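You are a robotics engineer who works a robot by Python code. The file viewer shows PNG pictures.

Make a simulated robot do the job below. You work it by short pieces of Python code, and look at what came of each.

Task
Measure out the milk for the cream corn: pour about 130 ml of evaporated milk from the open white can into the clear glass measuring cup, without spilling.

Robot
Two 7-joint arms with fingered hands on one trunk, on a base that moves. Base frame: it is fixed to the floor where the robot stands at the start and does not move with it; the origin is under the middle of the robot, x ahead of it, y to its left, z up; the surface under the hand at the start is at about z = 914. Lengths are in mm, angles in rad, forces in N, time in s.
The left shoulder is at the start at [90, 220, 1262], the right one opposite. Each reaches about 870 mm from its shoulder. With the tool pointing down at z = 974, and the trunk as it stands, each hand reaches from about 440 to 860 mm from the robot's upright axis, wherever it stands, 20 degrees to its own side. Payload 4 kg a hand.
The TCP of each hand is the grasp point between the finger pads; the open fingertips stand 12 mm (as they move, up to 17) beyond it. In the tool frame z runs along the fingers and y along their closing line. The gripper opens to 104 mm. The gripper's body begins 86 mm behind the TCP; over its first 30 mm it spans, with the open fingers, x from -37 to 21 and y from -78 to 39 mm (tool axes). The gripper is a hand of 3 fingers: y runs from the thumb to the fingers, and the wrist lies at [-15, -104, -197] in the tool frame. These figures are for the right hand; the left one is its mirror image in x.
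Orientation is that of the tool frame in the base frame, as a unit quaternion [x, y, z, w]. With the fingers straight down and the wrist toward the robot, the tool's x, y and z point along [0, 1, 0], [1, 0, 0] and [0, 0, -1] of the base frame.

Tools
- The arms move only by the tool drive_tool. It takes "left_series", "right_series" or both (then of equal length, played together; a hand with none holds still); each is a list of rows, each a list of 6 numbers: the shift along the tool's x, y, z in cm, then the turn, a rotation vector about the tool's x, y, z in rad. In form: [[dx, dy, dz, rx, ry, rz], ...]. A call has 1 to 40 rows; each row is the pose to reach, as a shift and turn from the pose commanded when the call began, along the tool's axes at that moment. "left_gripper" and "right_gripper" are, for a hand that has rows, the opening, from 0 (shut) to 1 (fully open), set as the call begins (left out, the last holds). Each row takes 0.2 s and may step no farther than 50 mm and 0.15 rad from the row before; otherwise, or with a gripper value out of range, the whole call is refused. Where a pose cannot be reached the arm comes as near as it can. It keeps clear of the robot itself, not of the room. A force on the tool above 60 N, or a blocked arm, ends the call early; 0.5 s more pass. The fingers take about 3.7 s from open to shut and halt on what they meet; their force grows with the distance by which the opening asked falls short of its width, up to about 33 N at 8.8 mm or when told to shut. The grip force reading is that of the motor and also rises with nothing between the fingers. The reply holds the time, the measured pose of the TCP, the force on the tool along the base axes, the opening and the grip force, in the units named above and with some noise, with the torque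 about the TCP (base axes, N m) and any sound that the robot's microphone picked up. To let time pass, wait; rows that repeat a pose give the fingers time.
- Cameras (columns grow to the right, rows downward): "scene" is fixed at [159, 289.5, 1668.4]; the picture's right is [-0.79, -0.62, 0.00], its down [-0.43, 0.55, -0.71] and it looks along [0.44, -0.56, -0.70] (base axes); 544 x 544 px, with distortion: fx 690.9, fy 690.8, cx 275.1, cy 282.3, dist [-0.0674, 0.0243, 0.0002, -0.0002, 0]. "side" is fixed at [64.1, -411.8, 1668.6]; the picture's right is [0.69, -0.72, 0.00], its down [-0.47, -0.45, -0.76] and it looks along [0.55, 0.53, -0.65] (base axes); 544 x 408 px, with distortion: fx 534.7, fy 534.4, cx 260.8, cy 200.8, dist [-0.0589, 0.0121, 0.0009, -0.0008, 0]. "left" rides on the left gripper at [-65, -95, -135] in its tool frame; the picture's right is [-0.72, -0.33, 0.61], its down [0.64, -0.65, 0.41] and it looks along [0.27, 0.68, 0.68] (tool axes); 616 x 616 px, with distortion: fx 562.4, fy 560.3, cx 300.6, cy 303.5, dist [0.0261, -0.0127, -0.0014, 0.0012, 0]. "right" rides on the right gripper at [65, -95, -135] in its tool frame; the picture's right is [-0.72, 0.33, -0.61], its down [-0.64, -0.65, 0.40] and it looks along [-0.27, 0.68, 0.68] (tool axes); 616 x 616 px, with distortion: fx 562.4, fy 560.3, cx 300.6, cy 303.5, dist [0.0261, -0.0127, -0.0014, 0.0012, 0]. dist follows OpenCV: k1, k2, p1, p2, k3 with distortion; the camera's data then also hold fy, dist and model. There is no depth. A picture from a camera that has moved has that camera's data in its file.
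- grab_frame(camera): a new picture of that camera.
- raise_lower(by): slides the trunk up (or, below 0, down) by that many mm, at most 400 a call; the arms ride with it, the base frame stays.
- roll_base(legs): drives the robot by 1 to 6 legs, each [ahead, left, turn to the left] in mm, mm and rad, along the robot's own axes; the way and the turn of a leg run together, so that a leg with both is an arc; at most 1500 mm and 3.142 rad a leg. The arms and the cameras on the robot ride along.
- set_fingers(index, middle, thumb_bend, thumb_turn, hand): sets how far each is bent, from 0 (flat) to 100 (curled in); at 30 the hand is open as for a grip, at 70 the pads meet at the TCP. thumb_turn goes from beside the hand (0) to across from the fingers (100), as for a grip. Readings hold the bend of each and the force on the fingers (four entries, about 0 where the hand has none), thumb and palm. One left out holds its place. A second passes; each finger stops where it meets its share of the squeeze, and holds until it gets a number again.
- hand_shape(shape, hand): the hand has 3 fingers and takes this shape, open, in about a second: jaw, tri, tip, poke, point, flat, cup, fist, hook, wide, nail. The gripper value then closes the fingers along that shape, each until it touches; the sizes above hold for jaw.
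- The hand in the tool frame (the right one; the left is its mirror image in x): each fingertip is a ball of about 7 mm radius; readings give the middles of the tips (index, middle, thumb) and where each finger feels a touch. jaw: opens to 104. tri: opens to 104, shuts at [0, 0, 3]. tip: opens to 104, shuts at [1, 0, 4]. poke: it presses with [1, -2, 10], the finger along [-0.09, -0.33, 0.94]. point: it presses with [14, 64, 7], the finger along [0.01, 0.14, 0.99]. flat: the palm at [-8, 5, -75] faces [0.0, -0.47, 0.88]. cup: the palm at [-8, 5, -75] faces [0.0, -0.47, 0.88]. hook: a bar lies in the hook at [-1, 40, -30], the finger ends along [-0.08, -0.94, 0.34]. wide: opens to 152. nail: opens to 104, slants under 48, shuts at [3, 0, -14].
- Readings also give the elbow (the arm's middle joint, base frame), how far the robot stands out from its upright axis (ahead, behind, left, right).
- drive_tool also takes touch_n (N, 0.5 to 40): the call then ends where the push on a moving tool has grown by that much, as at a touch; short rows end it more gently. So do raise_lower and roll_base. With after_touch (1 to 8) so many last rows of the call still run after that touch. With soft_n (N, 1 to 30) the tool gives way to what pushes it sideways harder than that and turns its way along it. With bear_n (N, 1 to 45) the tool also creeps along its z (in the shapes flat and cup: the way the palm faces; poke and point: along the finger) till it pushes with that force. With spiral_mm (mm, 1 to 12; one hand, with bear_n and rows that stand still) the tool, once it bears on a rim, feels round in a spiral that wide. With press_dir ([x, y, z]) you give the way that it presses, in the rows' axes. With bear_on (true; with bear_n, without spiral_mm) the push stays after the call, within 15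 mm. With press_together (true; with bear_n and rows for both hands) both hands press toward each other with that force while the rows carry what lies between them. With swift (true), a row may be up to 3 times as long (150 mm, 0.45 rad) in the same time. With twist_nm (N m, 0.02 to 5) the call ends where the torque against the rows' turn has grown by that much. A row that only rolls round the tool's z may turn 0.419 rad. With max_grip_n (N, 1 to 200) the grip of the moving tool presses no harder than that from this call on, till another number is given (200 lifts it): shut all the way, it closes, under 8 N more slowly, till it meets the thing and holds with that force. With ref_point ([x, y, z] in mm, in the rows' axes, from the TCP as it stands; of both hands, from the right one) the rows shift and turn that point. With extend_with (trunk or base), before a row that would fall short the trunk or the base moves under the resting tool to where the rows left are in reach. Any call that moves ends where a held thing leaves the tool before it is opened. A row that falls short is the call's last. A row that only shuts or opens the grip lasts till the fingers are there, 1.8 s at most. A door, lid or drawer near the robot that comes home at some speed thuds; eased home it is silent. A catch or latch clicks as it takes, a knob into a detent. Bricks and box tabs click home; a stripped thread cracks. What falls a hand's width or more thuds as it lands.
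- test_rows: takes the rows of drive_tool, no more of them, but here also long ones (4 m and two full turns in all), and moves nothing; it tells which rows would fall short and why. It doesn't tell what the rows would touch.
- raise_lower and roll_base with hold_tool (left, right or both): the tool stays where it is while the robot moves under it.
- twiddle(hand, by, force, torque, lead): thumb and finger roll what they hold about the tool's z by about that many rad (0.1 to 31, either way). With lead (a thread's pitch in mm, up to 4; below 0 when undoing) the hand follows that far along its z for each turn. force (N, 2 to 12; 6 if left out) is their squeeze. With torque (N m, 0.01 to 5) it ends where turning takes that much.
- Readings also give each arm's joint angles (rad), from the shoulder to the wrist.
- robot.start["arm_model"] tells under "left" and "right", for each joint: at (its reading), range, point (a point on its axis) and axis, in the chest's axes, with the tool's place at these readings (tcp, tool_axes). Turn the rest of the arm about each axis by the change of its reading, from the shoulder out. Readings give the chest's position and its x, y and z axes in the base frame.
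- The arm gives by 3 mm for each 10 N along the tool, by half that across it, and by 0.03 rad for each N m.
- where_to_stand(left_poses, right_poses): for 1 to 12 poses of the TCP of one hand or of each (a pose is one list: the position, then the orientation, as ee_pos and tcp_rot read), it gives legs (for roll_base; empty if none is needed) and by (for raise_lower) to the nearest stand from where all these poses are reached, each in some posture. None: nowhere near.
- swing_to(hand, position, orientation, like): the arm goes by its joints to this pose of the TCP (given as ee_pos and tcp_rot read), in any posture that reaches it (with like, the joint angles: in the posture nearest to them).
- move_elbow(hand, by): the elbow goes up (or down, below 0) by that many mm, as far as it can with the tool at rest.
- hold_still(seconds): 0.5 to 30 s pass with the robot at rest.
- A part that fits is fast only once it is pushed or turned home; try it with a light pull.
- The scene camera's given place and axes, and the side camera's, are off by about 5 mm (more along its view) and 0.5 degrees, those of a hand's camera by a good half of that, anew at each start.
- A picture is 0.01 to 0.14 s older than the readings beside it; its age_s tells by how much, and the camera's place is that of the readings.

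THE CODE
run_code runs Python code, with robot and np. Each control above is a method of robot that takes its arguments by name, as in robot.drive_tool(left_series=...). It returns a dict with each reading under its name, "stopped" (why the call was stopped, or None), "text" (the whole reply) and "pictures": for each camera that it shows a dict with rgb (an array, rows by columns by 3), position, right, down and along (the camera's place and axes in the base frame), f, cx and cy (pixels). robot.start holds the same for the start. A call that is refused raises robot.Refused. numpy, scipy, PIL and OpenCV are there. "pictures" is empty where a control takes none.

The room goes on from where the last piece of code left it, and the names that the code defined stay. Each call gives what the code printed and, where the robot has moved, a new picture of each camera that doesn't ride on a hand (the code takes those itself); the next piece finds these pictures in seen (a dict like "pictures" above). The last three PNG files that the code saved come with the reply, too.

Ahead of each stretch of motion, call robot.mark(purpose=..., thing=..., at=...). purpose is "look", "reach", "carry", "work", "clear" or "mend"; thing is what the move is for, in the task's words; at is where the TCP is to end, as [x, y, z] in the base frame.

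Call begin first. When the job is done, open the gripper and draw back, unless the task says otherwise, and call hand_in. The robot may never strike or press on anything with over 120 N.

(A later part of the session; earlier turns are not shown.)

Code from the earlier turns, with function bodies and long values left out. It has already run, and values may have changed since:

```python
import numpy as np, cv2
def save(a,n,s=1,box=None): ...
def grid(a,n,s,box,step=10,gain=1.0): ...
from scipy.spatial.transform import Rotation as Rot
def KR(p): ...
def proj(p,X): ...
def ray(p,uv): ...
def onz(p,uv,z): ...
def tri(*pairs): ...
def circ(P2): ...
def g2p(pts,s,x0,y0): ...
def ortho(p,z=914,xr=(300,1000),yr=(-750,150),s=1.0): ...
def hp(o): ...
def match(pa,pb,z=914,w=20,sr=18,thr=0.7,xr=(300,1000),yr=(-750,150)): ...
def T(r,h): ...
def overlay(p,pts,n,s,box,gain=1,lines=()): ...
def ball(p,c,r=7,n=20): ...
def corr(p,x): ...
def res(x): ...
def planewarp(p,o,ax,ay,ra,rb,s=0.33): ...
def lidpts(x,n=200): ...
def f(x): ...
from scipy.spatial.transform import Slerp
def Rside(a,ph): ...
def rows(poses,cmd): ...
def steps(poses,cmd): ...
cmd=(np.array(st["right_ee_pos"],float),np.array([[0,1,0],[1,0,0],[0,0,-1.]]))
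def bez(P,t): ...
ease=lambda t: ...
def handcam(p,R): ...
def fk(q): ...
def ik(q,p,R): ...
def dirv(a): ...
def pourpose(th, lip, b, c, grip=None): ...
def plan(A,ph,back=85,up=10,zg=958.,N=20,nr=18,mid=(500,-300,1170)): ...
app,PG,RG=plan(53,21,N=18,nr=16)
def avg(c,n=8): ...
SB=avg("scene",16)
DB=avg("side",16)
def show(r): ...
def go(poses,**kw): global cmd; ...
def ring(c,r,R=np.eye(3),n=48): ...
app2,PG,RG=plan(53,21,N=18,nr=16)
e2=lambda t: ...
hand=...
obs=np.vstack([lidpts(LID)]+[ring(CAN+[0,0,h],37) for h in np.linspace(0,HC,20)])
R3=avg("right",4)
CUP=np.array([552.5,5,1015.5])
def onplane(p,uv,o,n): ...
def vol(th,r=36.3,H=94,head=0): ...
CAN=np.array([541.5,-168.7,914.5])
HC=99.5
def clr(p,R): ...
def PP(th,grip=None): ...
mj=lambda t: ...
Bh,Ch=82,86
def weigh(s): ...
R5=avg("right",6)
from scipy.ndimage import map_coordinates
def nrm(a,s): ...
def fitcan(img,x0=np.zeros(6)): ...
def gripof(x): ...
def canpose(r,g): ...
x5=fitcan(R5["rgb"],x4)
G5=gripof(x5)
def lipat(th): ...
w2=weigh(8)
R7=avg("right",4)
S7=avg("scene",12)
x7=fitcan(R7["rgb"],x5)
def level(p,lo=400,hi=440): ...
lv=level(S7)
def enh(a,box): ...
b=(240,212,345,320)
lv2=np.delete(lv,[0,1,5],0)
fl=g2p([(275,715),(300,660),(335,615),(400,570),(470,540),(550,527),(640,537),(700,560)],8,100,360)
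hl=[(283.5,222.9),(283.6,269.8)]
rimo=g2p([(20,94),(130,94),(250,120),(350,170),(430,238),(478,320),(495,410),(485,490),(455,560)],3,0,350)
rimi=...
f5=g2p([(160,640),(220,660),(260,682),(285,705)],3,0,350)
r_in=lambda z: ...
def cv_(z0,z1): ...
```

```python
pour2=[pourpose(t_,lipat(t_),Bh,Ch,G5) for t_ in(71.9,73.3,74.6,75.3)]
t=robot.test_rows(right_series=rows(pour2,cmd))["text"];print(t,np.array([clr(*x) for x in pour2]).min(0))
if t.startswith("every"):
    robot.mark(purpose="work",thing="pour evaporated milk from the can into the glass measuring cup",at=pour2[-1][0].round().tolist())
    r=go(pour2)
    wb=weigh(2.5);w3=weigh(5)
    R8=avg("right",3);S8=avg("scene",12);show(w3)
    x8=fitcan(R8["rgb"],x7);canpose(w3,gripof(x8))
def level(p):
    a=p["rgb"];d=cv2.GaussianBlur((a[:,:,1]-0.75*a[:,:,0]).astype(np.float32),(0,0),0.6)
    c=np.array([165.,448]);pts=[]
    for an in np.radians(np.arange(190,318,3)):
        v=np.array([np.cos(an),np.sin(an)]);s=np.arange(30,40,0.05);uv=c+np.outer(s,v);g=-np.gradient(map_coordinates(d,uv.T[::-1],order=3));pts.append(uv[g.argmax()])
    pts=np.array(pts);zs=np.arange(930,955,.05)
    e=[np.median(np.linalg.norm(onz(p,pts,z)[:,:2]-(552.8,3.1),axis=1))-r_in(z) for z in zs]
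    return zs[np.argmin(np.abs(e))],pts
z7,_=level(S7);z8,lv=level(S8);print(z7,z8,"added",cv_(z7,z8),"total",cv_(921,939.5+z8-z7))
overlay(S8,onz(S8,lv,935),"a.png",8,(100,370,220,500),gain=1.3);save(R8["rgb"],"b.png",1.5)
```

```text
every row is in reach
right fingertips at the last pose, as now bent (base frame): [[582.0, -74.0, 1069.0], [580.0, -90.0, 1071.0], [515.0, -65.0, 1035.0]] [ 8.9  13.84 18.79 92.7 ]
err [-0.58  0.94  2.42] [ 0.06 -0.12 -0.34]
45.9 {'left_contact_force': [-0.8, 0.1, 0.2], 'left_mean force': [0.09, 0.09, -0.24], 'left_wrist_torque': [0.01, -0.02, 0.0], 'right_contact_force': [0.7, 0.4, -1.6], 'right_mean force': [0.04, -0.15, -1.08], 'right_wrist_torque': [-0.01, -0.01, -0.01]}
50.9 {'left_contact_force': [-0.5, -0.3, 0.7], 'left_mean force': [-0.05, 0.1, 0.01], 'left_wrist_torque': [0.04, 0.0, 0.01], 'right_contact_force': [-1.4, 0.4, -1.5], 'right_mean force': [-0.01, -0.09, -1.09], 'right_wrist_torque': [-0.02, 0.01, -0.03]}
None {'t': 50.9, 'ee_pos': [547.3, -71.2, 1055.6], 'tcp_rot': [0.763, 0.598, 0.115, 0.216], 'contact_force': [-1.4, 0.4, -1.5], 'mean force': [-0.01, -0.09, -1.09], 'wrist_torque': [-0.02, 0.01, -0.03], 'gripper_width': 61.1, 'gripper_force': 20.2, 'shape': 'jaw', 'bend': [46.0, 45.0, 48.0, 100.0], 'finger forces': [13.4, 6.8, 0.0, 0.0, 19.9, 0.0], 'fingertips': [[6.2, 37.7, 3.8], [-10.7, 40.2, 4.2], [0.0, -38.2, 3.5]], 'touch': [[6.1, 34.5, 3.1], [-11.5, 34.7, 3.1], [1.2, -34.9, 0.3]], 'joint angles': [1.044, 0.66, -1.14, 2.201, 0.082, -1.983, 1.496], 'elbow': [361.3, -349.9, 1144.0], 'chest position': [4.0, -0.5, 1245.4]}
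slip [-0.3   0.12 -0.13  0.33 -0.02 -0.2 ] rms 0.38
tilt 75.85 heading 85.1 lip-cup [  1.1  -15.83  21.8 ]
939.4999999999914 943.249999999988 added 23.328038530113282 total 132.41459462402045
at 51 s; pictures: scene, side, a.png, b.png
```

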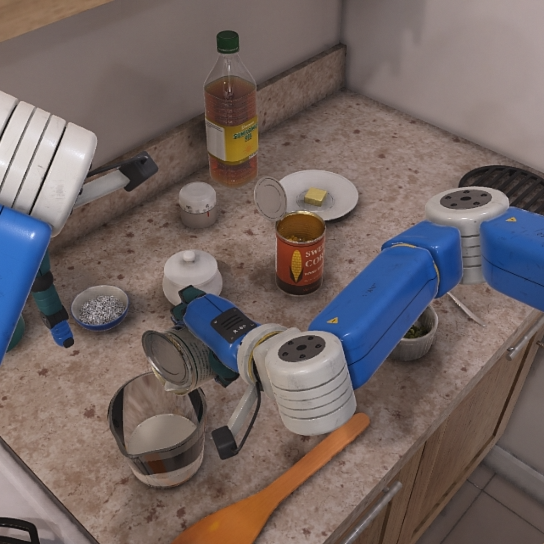

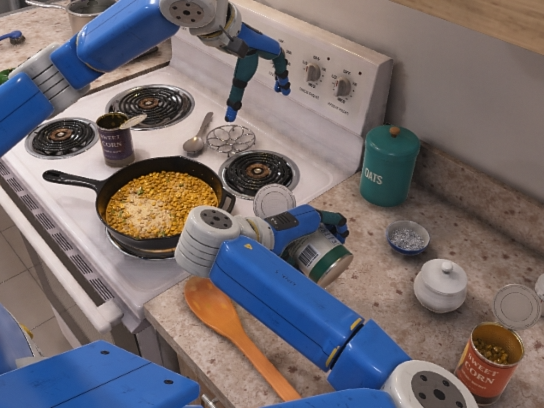

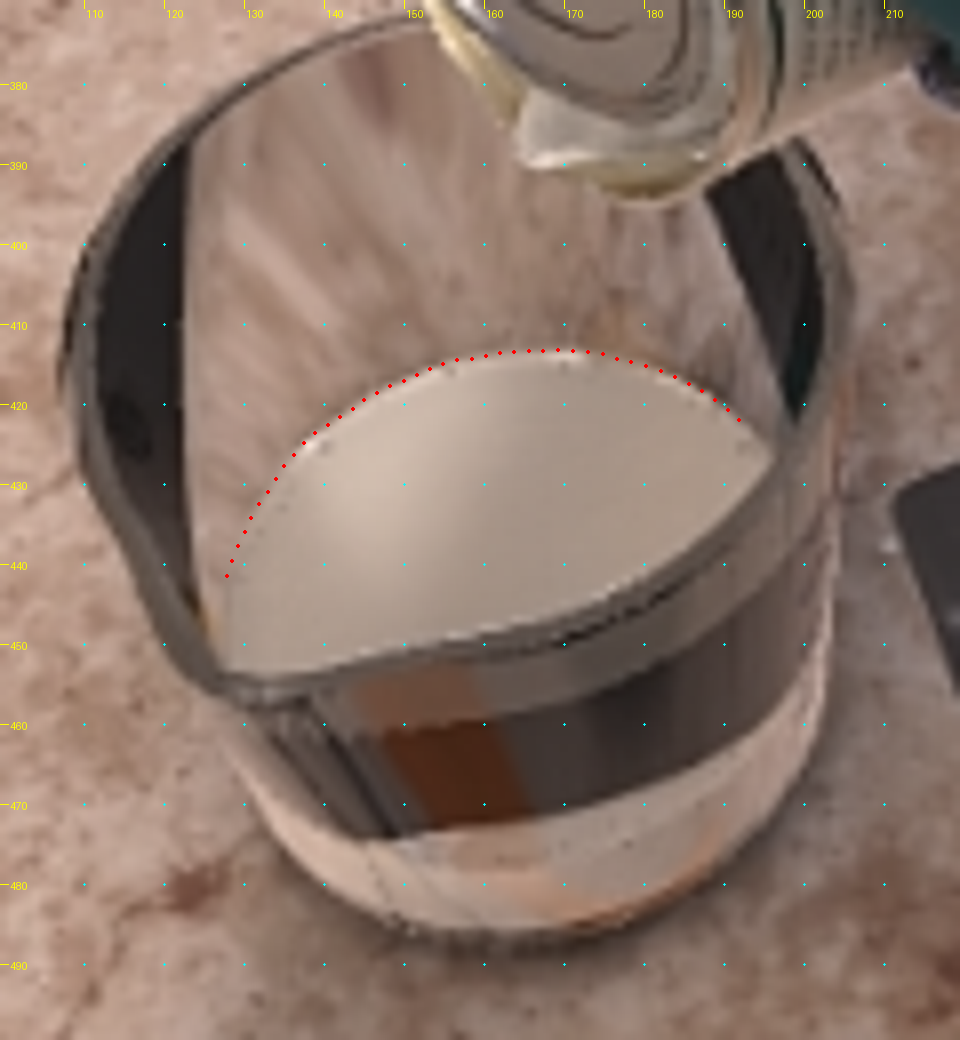

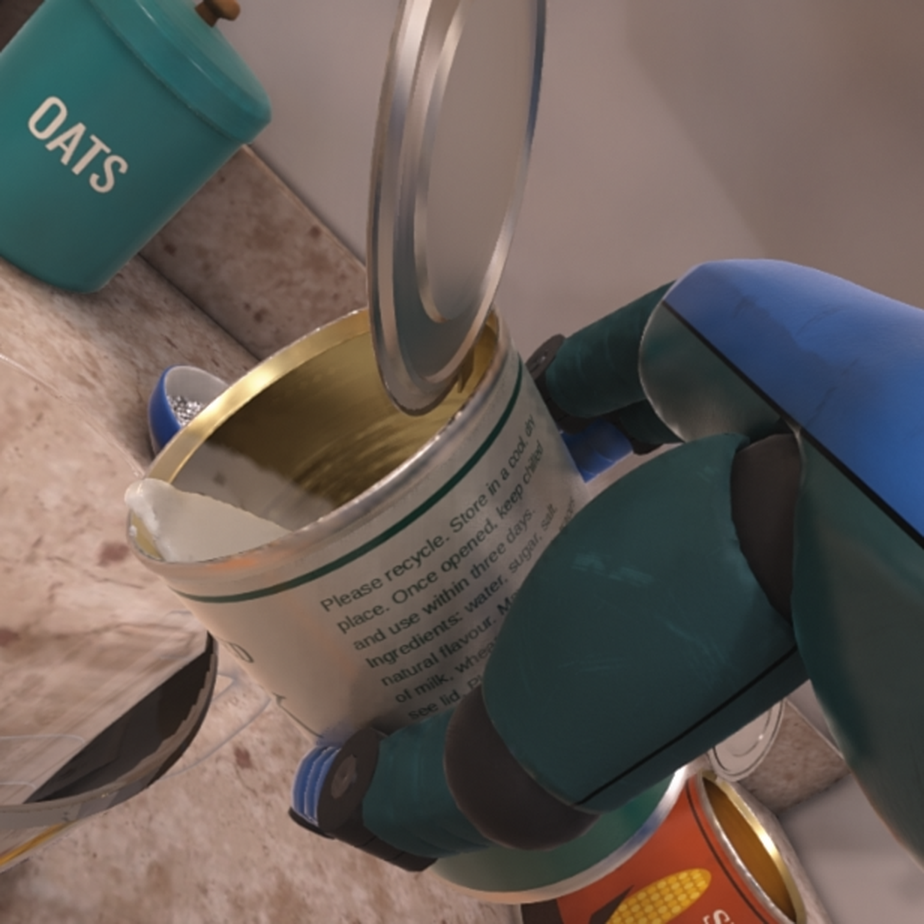

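```python
from scipy.interpolate import CubicSpline
G8=gripof(x8)
Rend=Rot.from_rotvec(np.radians([-0.3,0.1,0])).as_matrix()@RG
pend=PG+[0,0,6]
pm,Rm=pourpose(44,CUP+dirv(Ch)*(-32)+[0,0,58],Bh,Ch,G5)
sl=Slerp([0,1],Rot.from_matrix([cmd[1],Rend]));N=24
ctrl=[cmd[0],cmd[0]+[-2,4,0],cmd[0]+[-4,-5,15],pend+[0,10,95],pend+[0,0,55],pend]
back=[(bez(ctrl,mj(i/N)),sl(ease(min(1,i/(N-4)))).as_matrix()) for i in range(1,N+1)]
lipT=G5[1].T@(CAN+[0,0,HC]+dirv(Bh)*37.3-G5[0])
for p,R in back: print(p.round(),clr(p,R).round(),np.degrees(np.arccos((R@G5[1].T)[2,2])).round(),(p+R@lipT-CUP).round())
cl=np.array([clr(*x) for x in back]);print(steps(back,cmd).max(0))
t=robot.test_rows(right_series=rows(back,cmd))["text"];print(t)
if t.startswith("every") and cl[:,:3].min()>8:
    robot.mark(purpose="carry",thing="open white can of evaporated milk",at=PG.round().tolist())
    r=go(back);show(r)
    R9=avg("right",2);D9=avg("side",8);S9=avg("scene",4)
    x9=fitcan(R9["rgb"],x8);top,Rw=canpose(r,gripof(x9));print("base",top-Rw[:,2]*HC)
    b=(240,212,345,320);grid(D9["rgb"],"a.png",10,b);save(R9["rgb"],"b.png",1.5)
```

```text
[ 548.  -72. 1053.] [ 9. 15. 19. 94.] 73.0 [  1. -16.  22.]
[ 548.  -72. 1053.] [10. 14. 18. 93.] 70.0 [  1. -15.  25.]
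[ 548.  -72. 1053.] [10. 14. 18. 91.] 67.0 [  1. -15.  29.]
[ 547.  -72. 1054.] [10. 13. 18. 90.] 64.0 [  1. -14.  33.]
[ 547.  -72. 1055.] [11. 13. 18. 89.] 60.0 [  1. -15.  38.]
[ 546.  -74. 1055.] [13. 13. 20. 88.] 56.0 [  0. -16.  44.]
[ 546.  -77. 1056.] [15. 13. 22. 88.] 51.0 [  0. -20.  49.]
[ 546.  -82. 1057.] [18. 14. 26. 88.] 47.0 [ -0. -25.  55.]
[ 545.  -88. 1057.] [22. 16. 30. 87.] 42.0 [ -1. -33.  60.]
[ 545.  -96. 1057.] [28. 19. 35. 86.] 37.0 [ -1. -43.  64.]
[ 544. -106. 1055.] [34. 22. 41. 85.] 33.0 [ -1. -55.  67.]
[ 544. -116. 1052.] [41. 26. 47. 82.] 28.0 [ -2. -68.  69.]
[ 544. -127. 1047.] [48. 31. 54. 77.] 23.0 [ -2. -81.  68.]
[ 544. -137. 1040.] [55. 34. 61. 72.] 19.0 [ -3. -94.  65.]
[ 543. -145. 1032.] [62. 38. 64. 65.] 15.0 [  -3. -105.   61.]
[ 543. -152. 1023.] [67. 40. 65. 58.] 11.0 [  -3. -115.   54.]
[ 543. -157. 1013.] [71. 42. 66. 49.] 7.0 [  -4. -124.   47.]
[ 543. -161. 1003.] [75. 44. 66. 41.] 4.0 [  -4. -130.   39.]
[ 543. -163.  993.] [78. 45. 66. 32.] 2.0 [  -4. -134.   30.]
[ 543. -164.  983.] [80. 45. 67. 23.] 1.0 [  -4. -138.   22.]
[ 543. -165.  976.] [80. 46. 67. 15.] 1.0 [  -4. -138.   14.]
[ 543. -165.  969.] [81. 46. 67.  9.] 1.0 [  -4. -138.    8.]
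[ 543. -165.  965.] [81. 46. 67.  5.] 1.0 [  -4. -138.    4.]
[ 543. -165.  964.] [81. 46. 67.  3.] 1.0 [  -4. -138.    3.]
[11.75  0.08]
every row is in reach
right fingertips at the last pose, as now bent (base frame): [[575.0, -182.0, 970.0], [573.0, -189.0, 954.0], [513.0, -139.0, 965.0]]
err [-2.11  1.41  2.  ] [ 0.09  0.28 -0.12]
None {'t': 56.2, 'ee_pos': [541.1, -163.5, 966.0], 'tcp_rot': [0.74, 0.367, 0.504, -0.252], 'contact_force': [0.3, -0.1, -2.0], 'wrist_torque': [0.0, 0.01, 0.03], 'gripper_width': 61.1, 'gripper_force': 20.2, 'shape': 'jaw', 'bend': [46.0, 45.0, 48.0, 100.0], 'finger forces': [13.5, 6.8, 0.0, 0.1, 19.6, 0.0], 'fingertips': [[6.2, 37.7, 3.8], [-10.7, 40.2, 4.2], [0.0, -38.2, 3.5]], 'touch': [[6.2, 33.2, 2.7], [-11.5, 36.2, 2.9], [0.1, -33.4, -0.9]], 'joint angles': [0.038, 0.927, -0.569, 2.176, -0.283, -0.642, 2.47], 'elbow': [105.6, -470.8, 1043.8], "right joints allow a turn about the tool's z of": [2.094, -5.585], 'chest position': [3.2, -1.0, 1244.6]}
slip [-0.3   0.05 -0.25  0.64 -0.29 -0.13] rms 0.29
tilt 0.46 heading -101.1 lip-cup [ -18.27 -210.43    4.41]
base [ 541.59 -168.05  920.71]
at 56 s; pictures: scene, side, a.png, b.png
```

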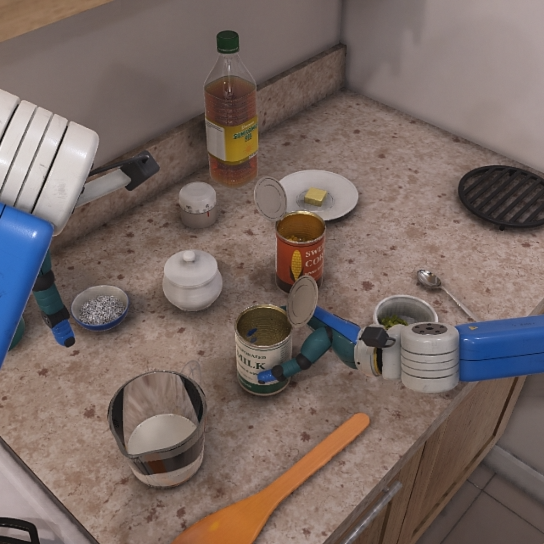

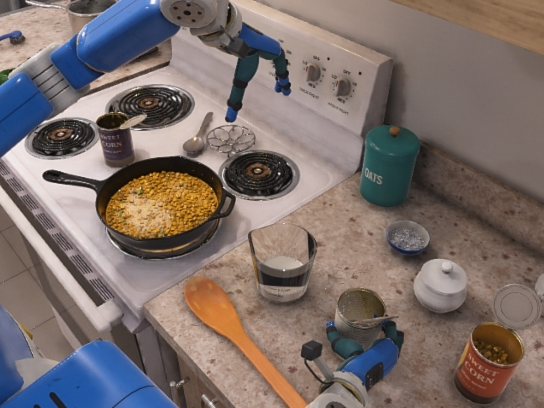

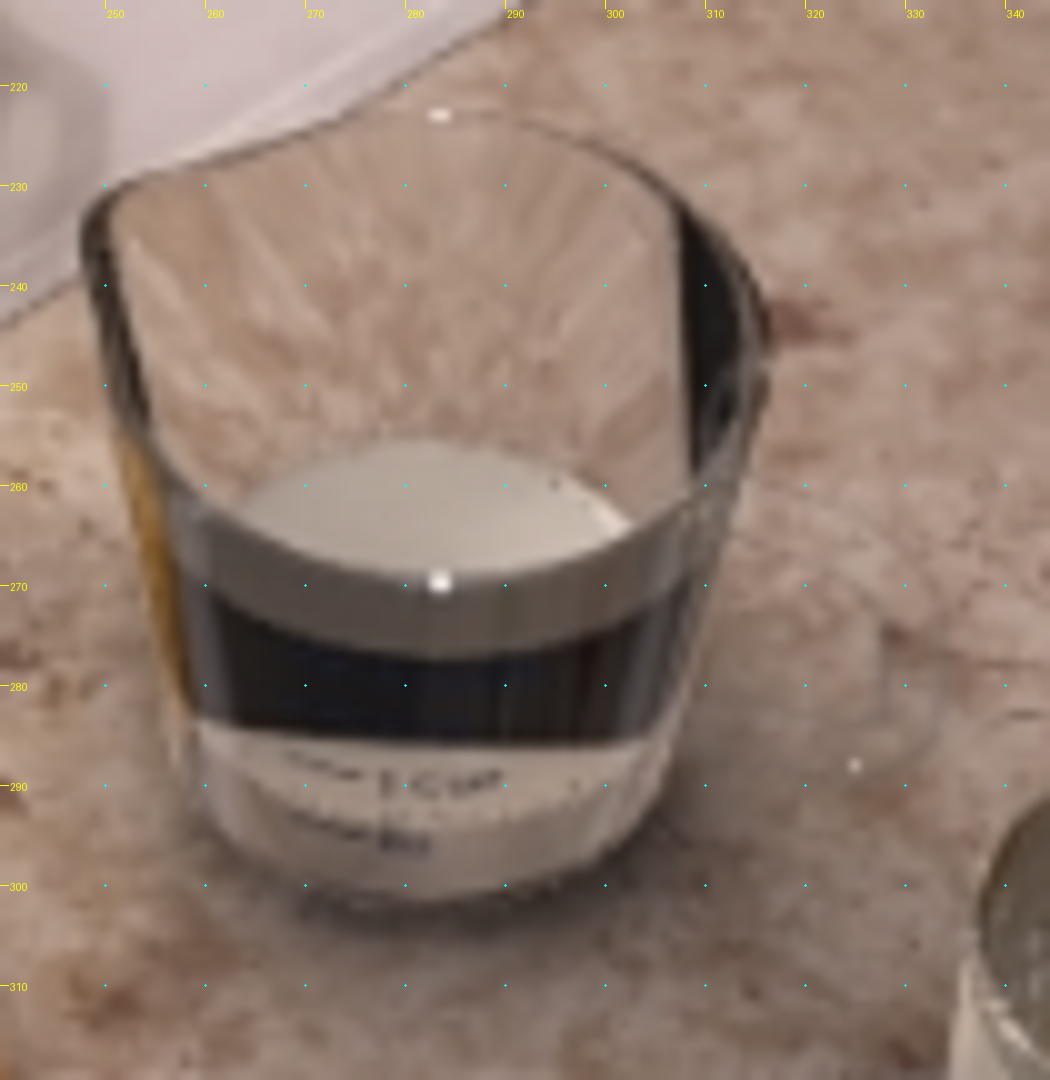

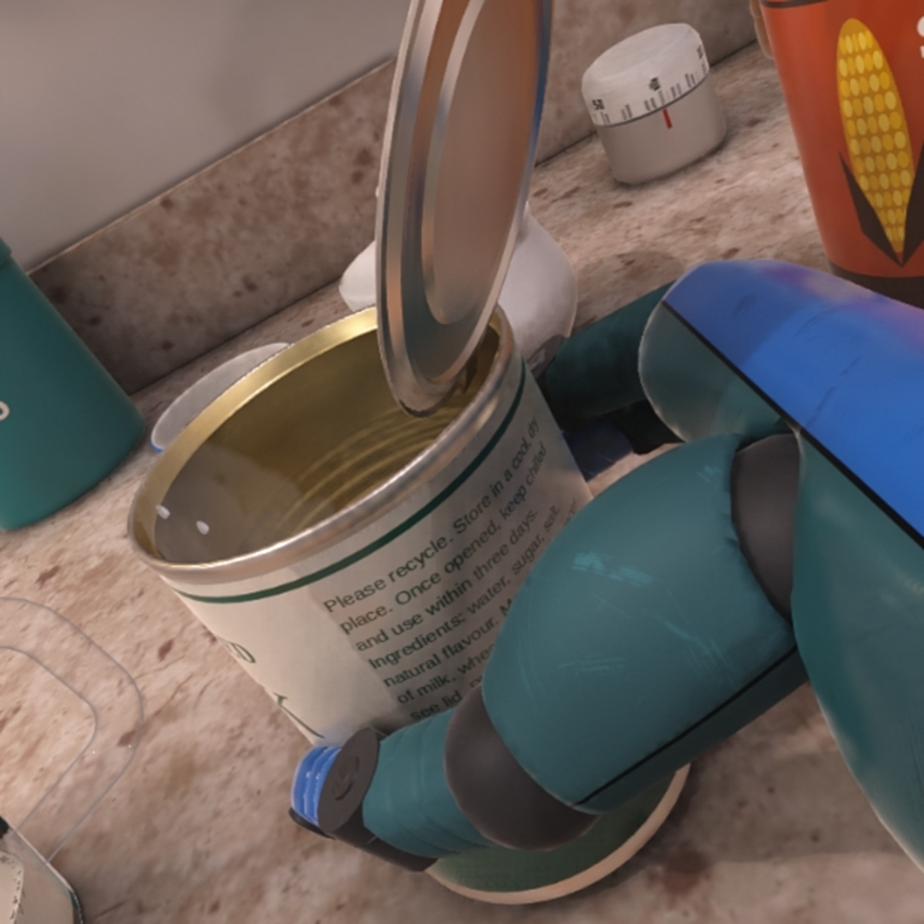

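```python
dn=[(pend-[0,0,d],Rend) for d in(2.5,4.5,5.8,6.5)]
r=go(dn,touch_n=4);show(r)
top,Rw=canpose(r,gripof(x9));bz=(top-Rw[:,2]*HC)[2];print("base z",bz)
if bz<915.3:
    pout=PG-RG[:,2]*125+[0,0,75]
    robot.mark(purpose="clear",thing="open white can of evaporated milk",at=pout.round().tolist())
    r=go([cmd],right_gripper=1);show(r)
    save(avg("right",1)["rgb"],"a.png",1.5)
```

```text
err [-1.91  0.31  3.3 ] [ 0.09  0.28 -0.12]
None {'t': 57.5, 'ee_pos': [541.3, -164.6, 960.8], 'tcp_rot': [0.74, 0.367, 0.504, -0.252], 'contact_force': [0.4, 1.3, -1.2], 'wrist_torque': [0.01, 0.02, -0.02], 'gripper_width': 61.1, 'gripper_force': 20.3, 'shape': 'jaw', 'bend': [46.0, 45.0, 48.0, 100.0], 'finger forces': [13.6, 6.9, 0.0, 0.0, 19.5, 0.0], 'fingertips': [[6.2, 37.7, 3.8], [-10.7, 40.2, 4.2], [0.0, -38.2, 3.5]], 'touch': [[5.9, 33.9, 2.8], [-10.8, 35.8, 3.1], [-0.1, -33.9, -1.6]], 'joint angles': [0.031, 0.915, -0.569, 2.162, -0.293, -0.63, 2.47], 'elbow': [101.9, -467.6, 1040.3], "right joints allow a turn about the tool's z of": [2.269, -5.585], 'chest position': [3.2, -1.0, 1244.6]}
tilt 0.46 heading -101.1 lip-cup [ -18.07 -211.53   -0.79]
base z 915.5109365606639
at 57 s; pictures: scene, side
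```

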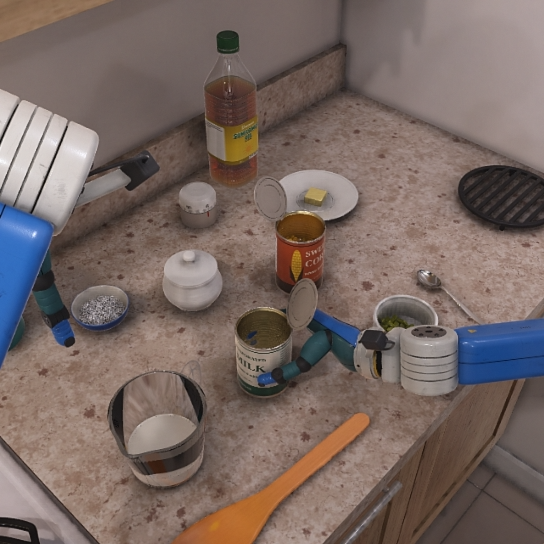

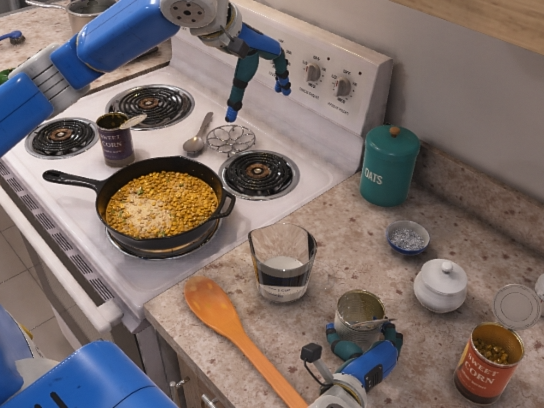

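```python
r=go([(cmd[0]-[0,0,d],cmd[1]) for d in(1.0,1.8)],touch_n=3);show(r)
top,Rw=canpose(r,gripof(x9));bz=(top-Rw[:,2]*HC)[2];print("base z",bz)
if bz<915.0 or r["right_contact_force"][2]>0:
    pout=PG-RG[:,2]*115+[0,0,75]
    robot.mark(purpose="clear",thing="open white can of evaporated milk",at=pout.round().tolist())
    r=go([cmd],right_gripper=1);show(r)
    save(avg("right",1)["rgb"],"a.png",1.5)
```

```text
STOPPED t: 58.7
left_ee_pos: [590.8, 96.8, 1240.7]
left_tcp_rot: [0.708, 0.707, 0.0, -0.001]
left_contact_force: [0.0, -0.6, -0.4]
left_wrist_torque: [-0.01, -0.04, -0.01]
left_gripper_width: 103.4
left_gripper_force: 0.0
left_shape: jaw
left_bend: [30.0, 30.0, 30.0, 97.0]
left_finger forces: [0.0, 0.1, 0.0, 0.0, 0.1, 0.1]
left_fingertips: [[-6.0, 58.2, 3.1], [10.6, 59.8, 4.0], [-0.4, -58.9, 2.2]]
left_joint angles: [1.346, 0.782, -0.614, 1.803, 1.011, -1.874, 0.998]
left_elbow: [384.3, 357.5, 1262.0]
right_ee_pos: [540.9, -164.4, 959.0]
right_tcp_rot: [0.739, 0.368, 0.505, -0.251]
right_contact_force: [0.4, -0.4, -0.3]
right_wrist_torque: [-0.03, -0.01, 0.02]
right_gripper_width: 61.0
right_gripper_force: 19.4
right_shape: jaw
right_bend: [46.0, 45.0, 48.0, 99.0]
right_finger forces: [13.6, 6.8, 0.0, 0.0, 19.6, 0.1]
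right_fingertips: [[6.2, 37.7, 3.8], [-10.7, 40.2, 4.2], [0.0, -38.2, 3.5]]
right_touch: [[6.2, 33.7, 2.5], [-11.4, 35.8, 3.1], [0.0, -33.9, -1.1]]
right_joint angles: [0.031, 0.911, -0.569, 2.159, -0.295, -0.63, 2.466]
right_elbow: [105.9, -470.4, 1036.8]
right joints allow a turn about the tool's z of: [2.269, -5.585]
trunk travel left (down, up): [-662.0, 278.0]
robot x, y, heading: [2.2, 2.4, 0.004]
stands out: [666.0, 306.0, 435.0, 548.0]
chest position: [3.0, -0.9, 1244.5]
chest axes: [[1.0, 0.0, -0.0023], [0.0, 1.0, 0.0007], [0.0023, -0.0007, 1.0]]
stopped in row 2 (right hand): the force on the tool changed by as much as was asked; the commanded pose now lies on the row's line, as far along as the tool got
err [0. 0. 0.] [0. 0. 0.]
stopped in row 2 (right hand): the force on the tool changed by as much as was asked; the commanded pose now lies on the row's line, as far along as the tool got {'t': 58.7, 'ee_pos': [540.9, -164.4, 959.0], 'tcp_rot': [0.739, 0.368, 0.505, -0.251], 'contact_force': [0.4, -0.4, -0.3], 'wrist_torque': [-0.03, -0.01, 0.02], 'gripper_width': 61.0, 'gripper_force': 19.4, 'shape': 'jaw', 'bend': [46.0, 45.0, 48.0, 99.0], 'finger forces': [13.6, 6.8, 0.0, 0.0, 19.6, 0.1], 'fingertips': [[6.2, 37.7, 3.8], [-10.7, 40.2, 4.2], [0.0, -38.2, 3.5]], 'touch': [[6.2, 33.7, 2.5], [-11.4, 35.8, 3.1], [0.0, -33.9, -1.1]], 'joint angles': [0.031, 0.911, -0.569, 2.159, -0.295, -0.63, 2.466], 'elbow': [105.9, -470.4, 1036.8], "right joints allow a turn about the tool's z of": [2.269, -5.585], 'chest position': [3.0, -0.9, 1244.5], 'stopped in row 2 (right hand)': "the force on the tool changed by as much as was asked; the commanded pose now lies on the row's line, as far along as the tool got"}
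tilt 0.49 heading -128.4 lip-cup [ -34.63 -203.9    -2.6 ]
base z 913.7188155910296
err [-0.3 -0.5 -0.5] [ 0.07  0.21 -0.04]
None {'t': 60.4, 'ee_pos': [540.6, -164.9, 958.5], 'tcp_rot': [0.74, 0.367, 0.504, -0.252], 'contact_force': [0.1, 0.3, -0.5], 'mean force': [-0.14, -0.09, -0.03], 'wrist_torque': [0.01, -0.02, 0.0], 'gripper_width': 96.9, 'gripper_force': 0.1, 'shape': 'jaw', 'bend': [30.0, 30.0, 33.0, 97.0], 'finger forces': [0.0, 0.0, 0.0, 0.0, 0.0, 0.0], 'fingertips': [[6.1, 59.1, 3.0], [-11.0, 58.7, 4.1], [1.2, -60.2, 2.0]], 'joint angles': [0.03, 0.911, -0.567, 2.157, -0.295, -0.627, 2.466], 'elbow': [104.8, -469.2, 1037.7], "right joints allow a turn about the tool's z of": [2.269, -5.585], 'chest position': [3.1, -0.9, 1244.6]}
at 60 s; pictures: scene, side, a.png
```

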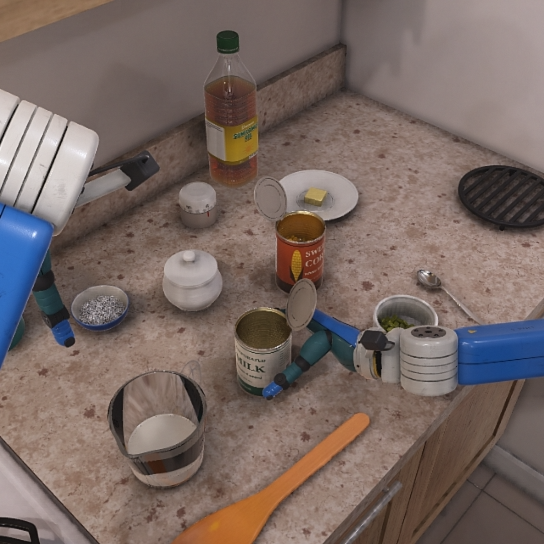

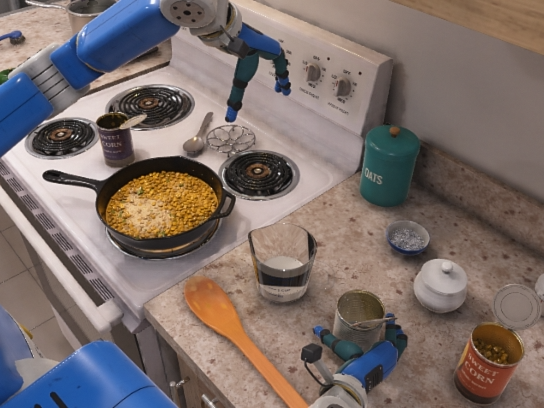

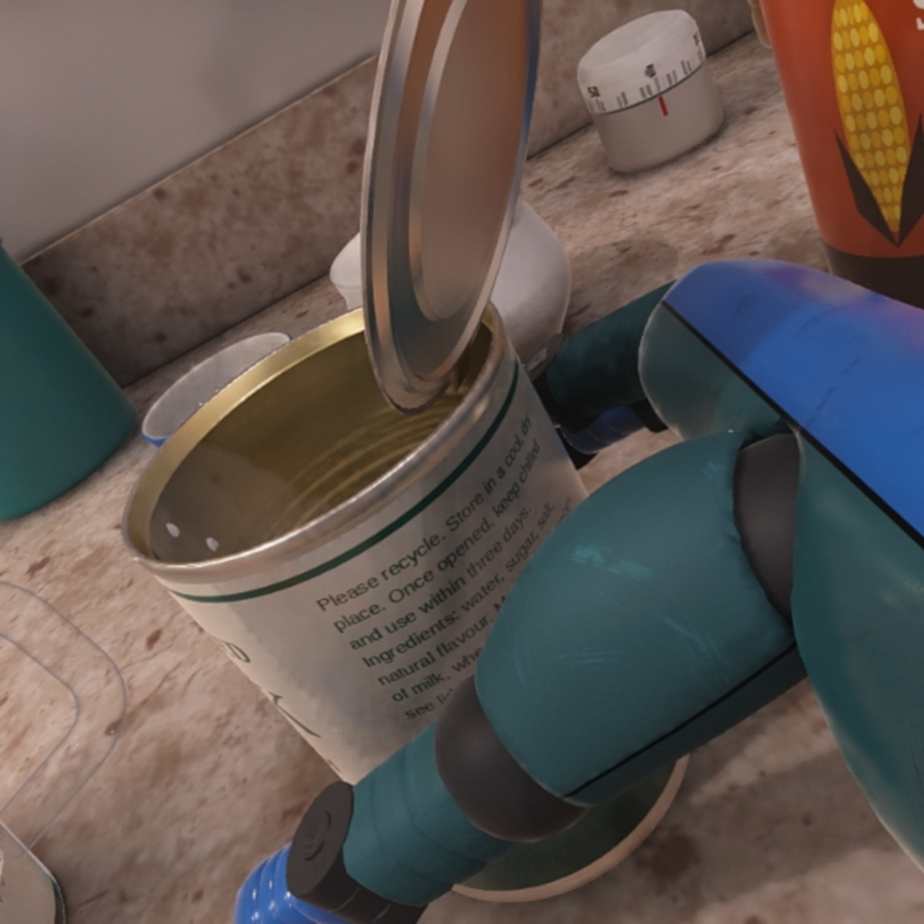

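```python
p0=cmd[0];pout=np.array([484.,-270,1090]);Rout=app[10][1];sl=Slerp([0,1],Rot.from_matrix([cmd[1],Rout]));N=12
ctrl=[p0,p0-RG[:,2]*85,p0-dirv(53)*112+[0,0,45],pout]
out=[(bez(ctrl,mj(i/N)),sl(mj(max(0,(i-5)/(N-5)))).as_matrix()) for i in range(1,N+1)]
c_=[round(min(np.linalg.norm(obs-(p+R@c),axis=1).min()-rr for c,rr in hand)) for p,R in out];print(c_,steps(out,cmd).max(0))
t=robot.test_rows(right_series=rows(out,cmd))["text"];print(t)
if t.startswith("every") and min(c_)>4:
    robot.mark(purpose="clear",thing="open white can of evaporated milk",at=pout.tolist())
    r=go(out);show(r)
    SF=avg("scene",10);DF=avg("side",10);RF=avg("right",2)
    zf,_=level(SF);print("level",zf,"ml",cv_(921,zf))
    save(np.hstack([SB["rgb"][260:530,60:340],SF["rgb"][260:530,60:340]]),"a.png",3.2)
    save(np.hstack([DB["rgb"][190:380,210:420],DF["rgb"][190:380,210:420]]),"b.png",4.2);save(RF["rgb"],"c.png",1.3)
```

```text
[6, 10, 15, 25, 37, 39, 41, 42, 45, 51, 57, 58] [20.87  0.08]
every row is in reach
right fingertips at the last pose, as now bent (base frame): [[539.0, -291.0, 1097.0], [536.0, -301.0, 1084.0], [432.0, -241.0, 1084.0]]
err [1.  0.7 0. ] [-0.05 -0.15  0.1 ]
None {'t': 65.3, 'ee_pos': [485.0, -269.3, 1090.0], 'tcp_rot': [0.762, 0.485, 0.383, -0.19], 'contact_force': [0.0, 0.1, 0.8], 'wrist_torque': [0.0, -0.01, -0.01], 'gripper_width': 96.9, 'gripper_force': 0.0, 'shape': 'jaw', 'bend': [30.0, 30.0, 33.0, 97.0], 'finger forces': [0.1, 0.0, 0.1, 0.0, 0.0, 0.0], 'fingertips': [[6.1, 59.1, 3.0], [-11.0, 58.7, 4.1], [1.2, -60.2, 2.0]], 'joint angles': [-0.646, 1.775, 0.333, 2.389, 0.283, -0.421, 2.452], 'elbow': [69.6, -542.6, 1313.6], "right joints allow a turn about the tool's z of": [2.793, -6.283], 'chest position': [2.8, -1.4, 1244.2]}
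level 943.3499999999879 ml 133.04239192240811
at 66 s; pictures: scene, side, a.png, b.png, c.png
```

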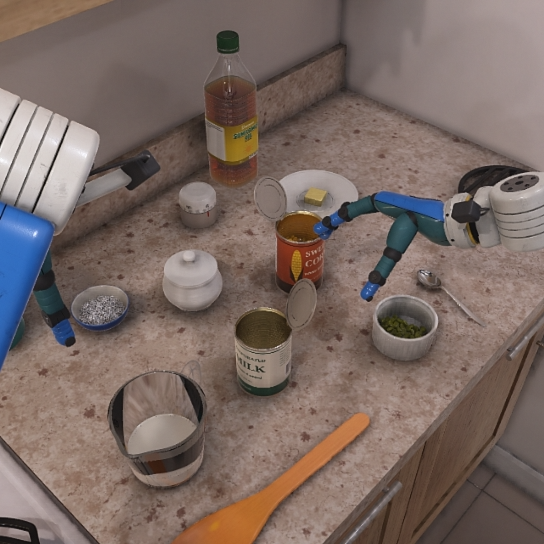

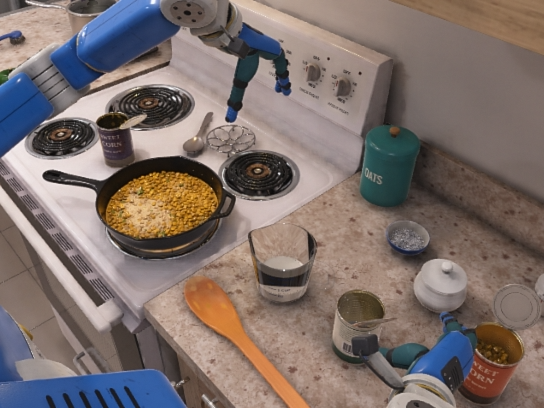

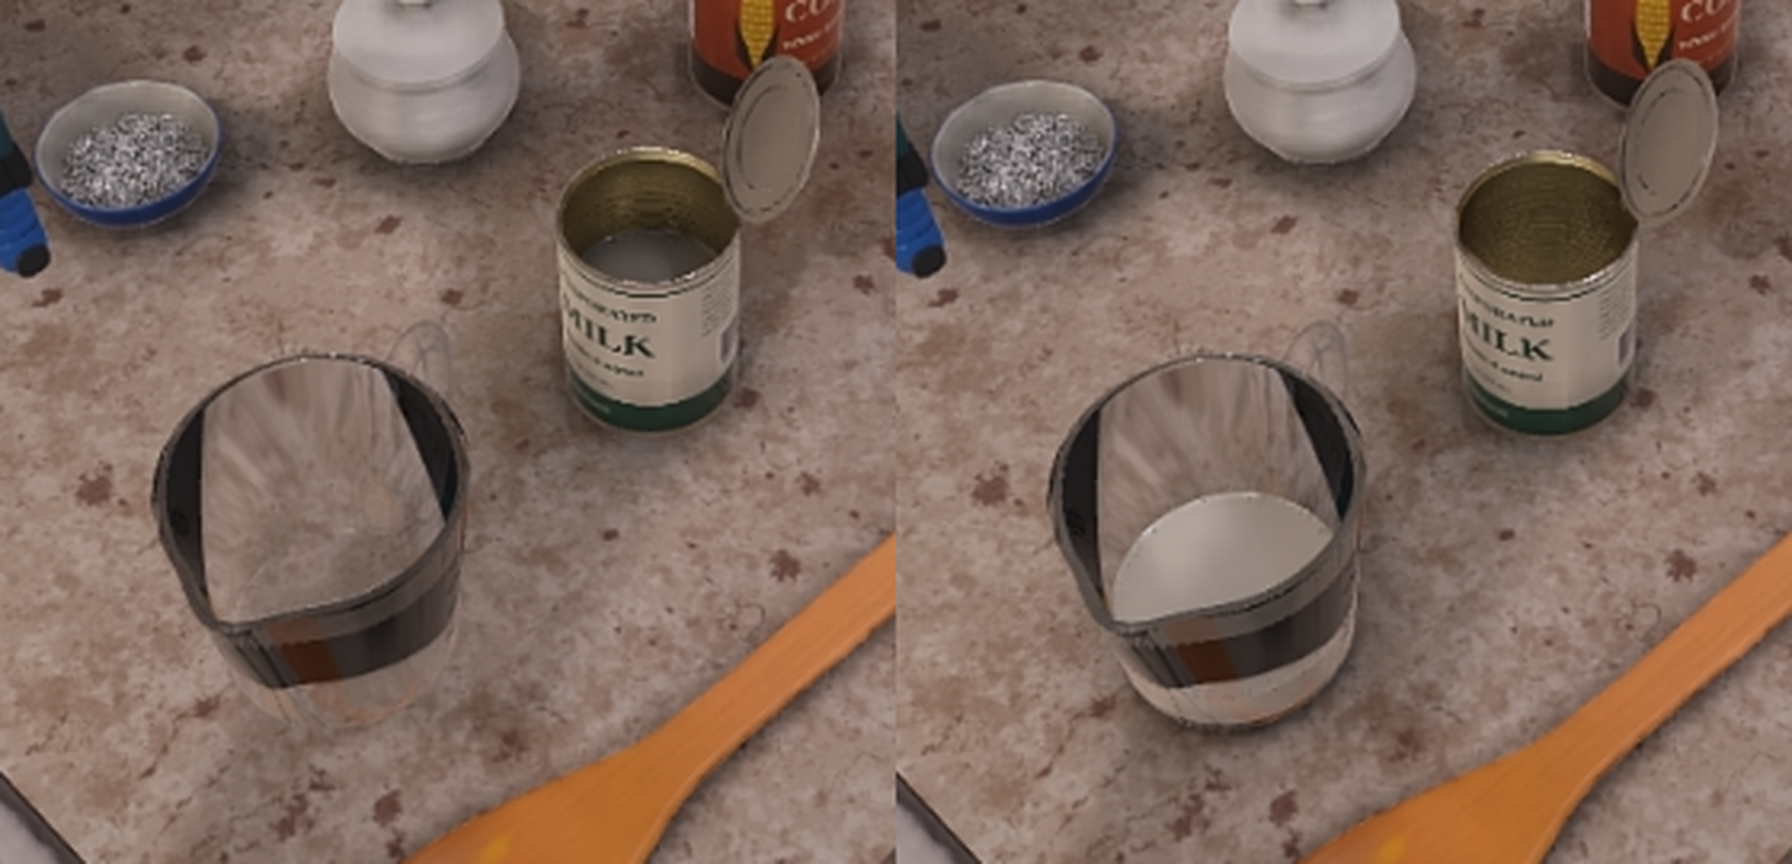

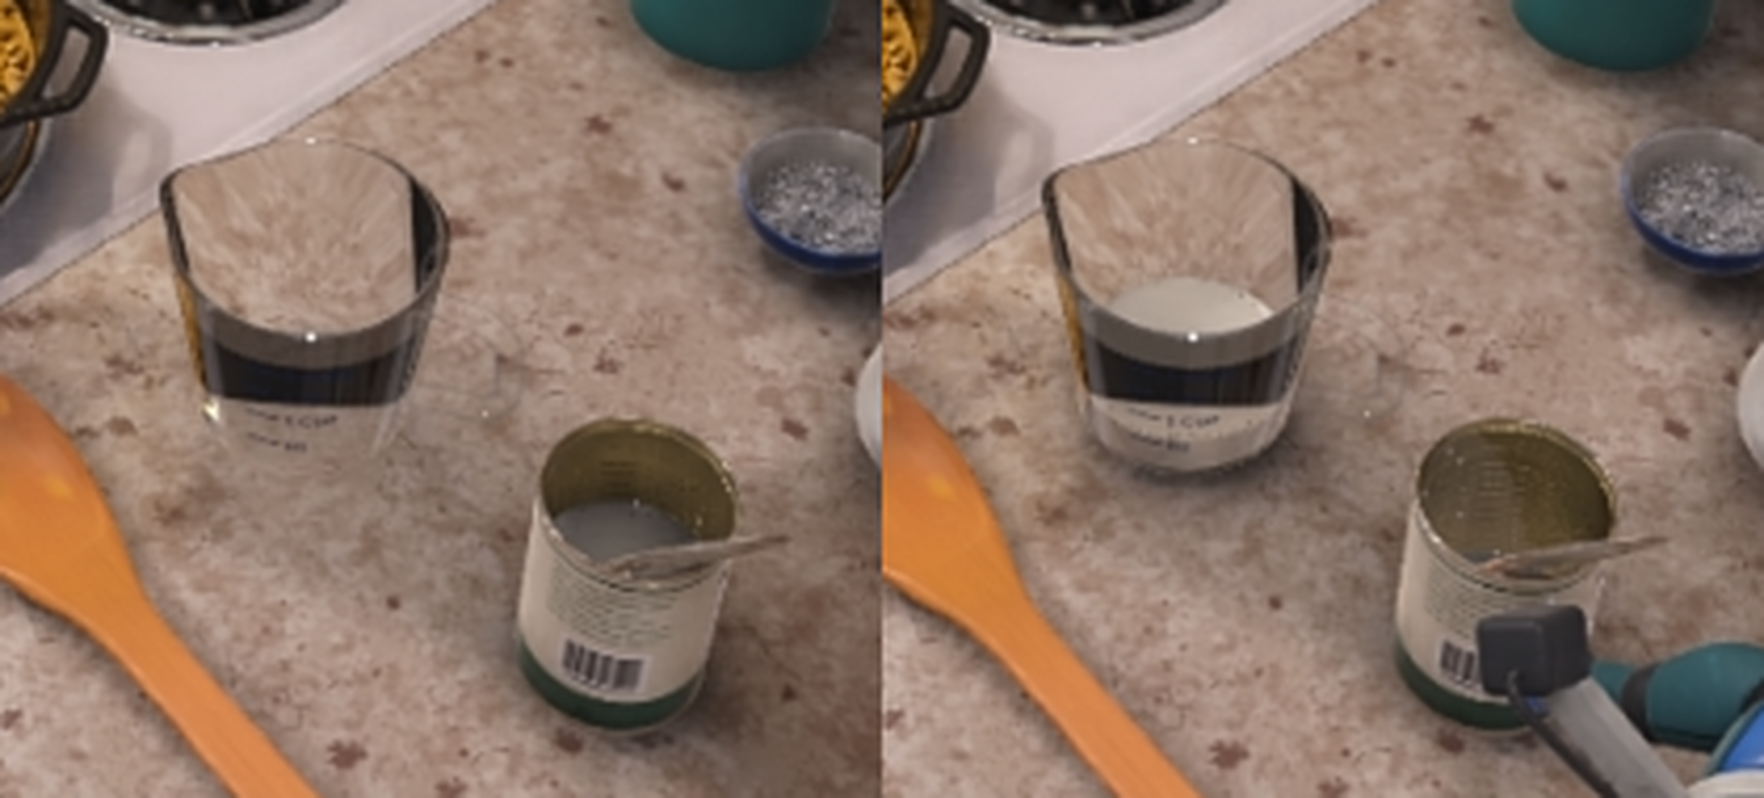

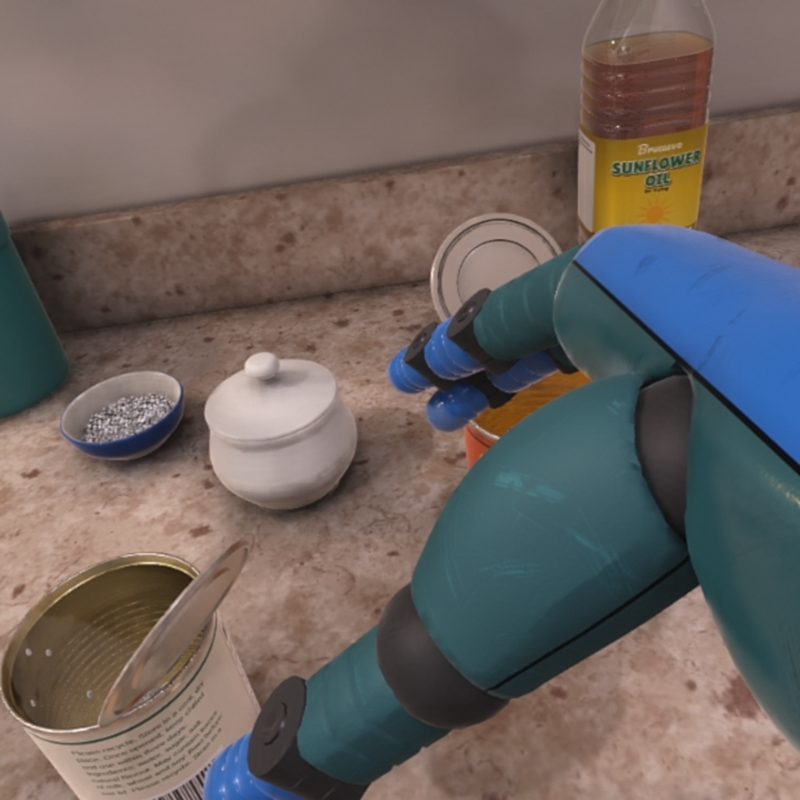

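Request:
hand_in()

```text
Handed in.
```

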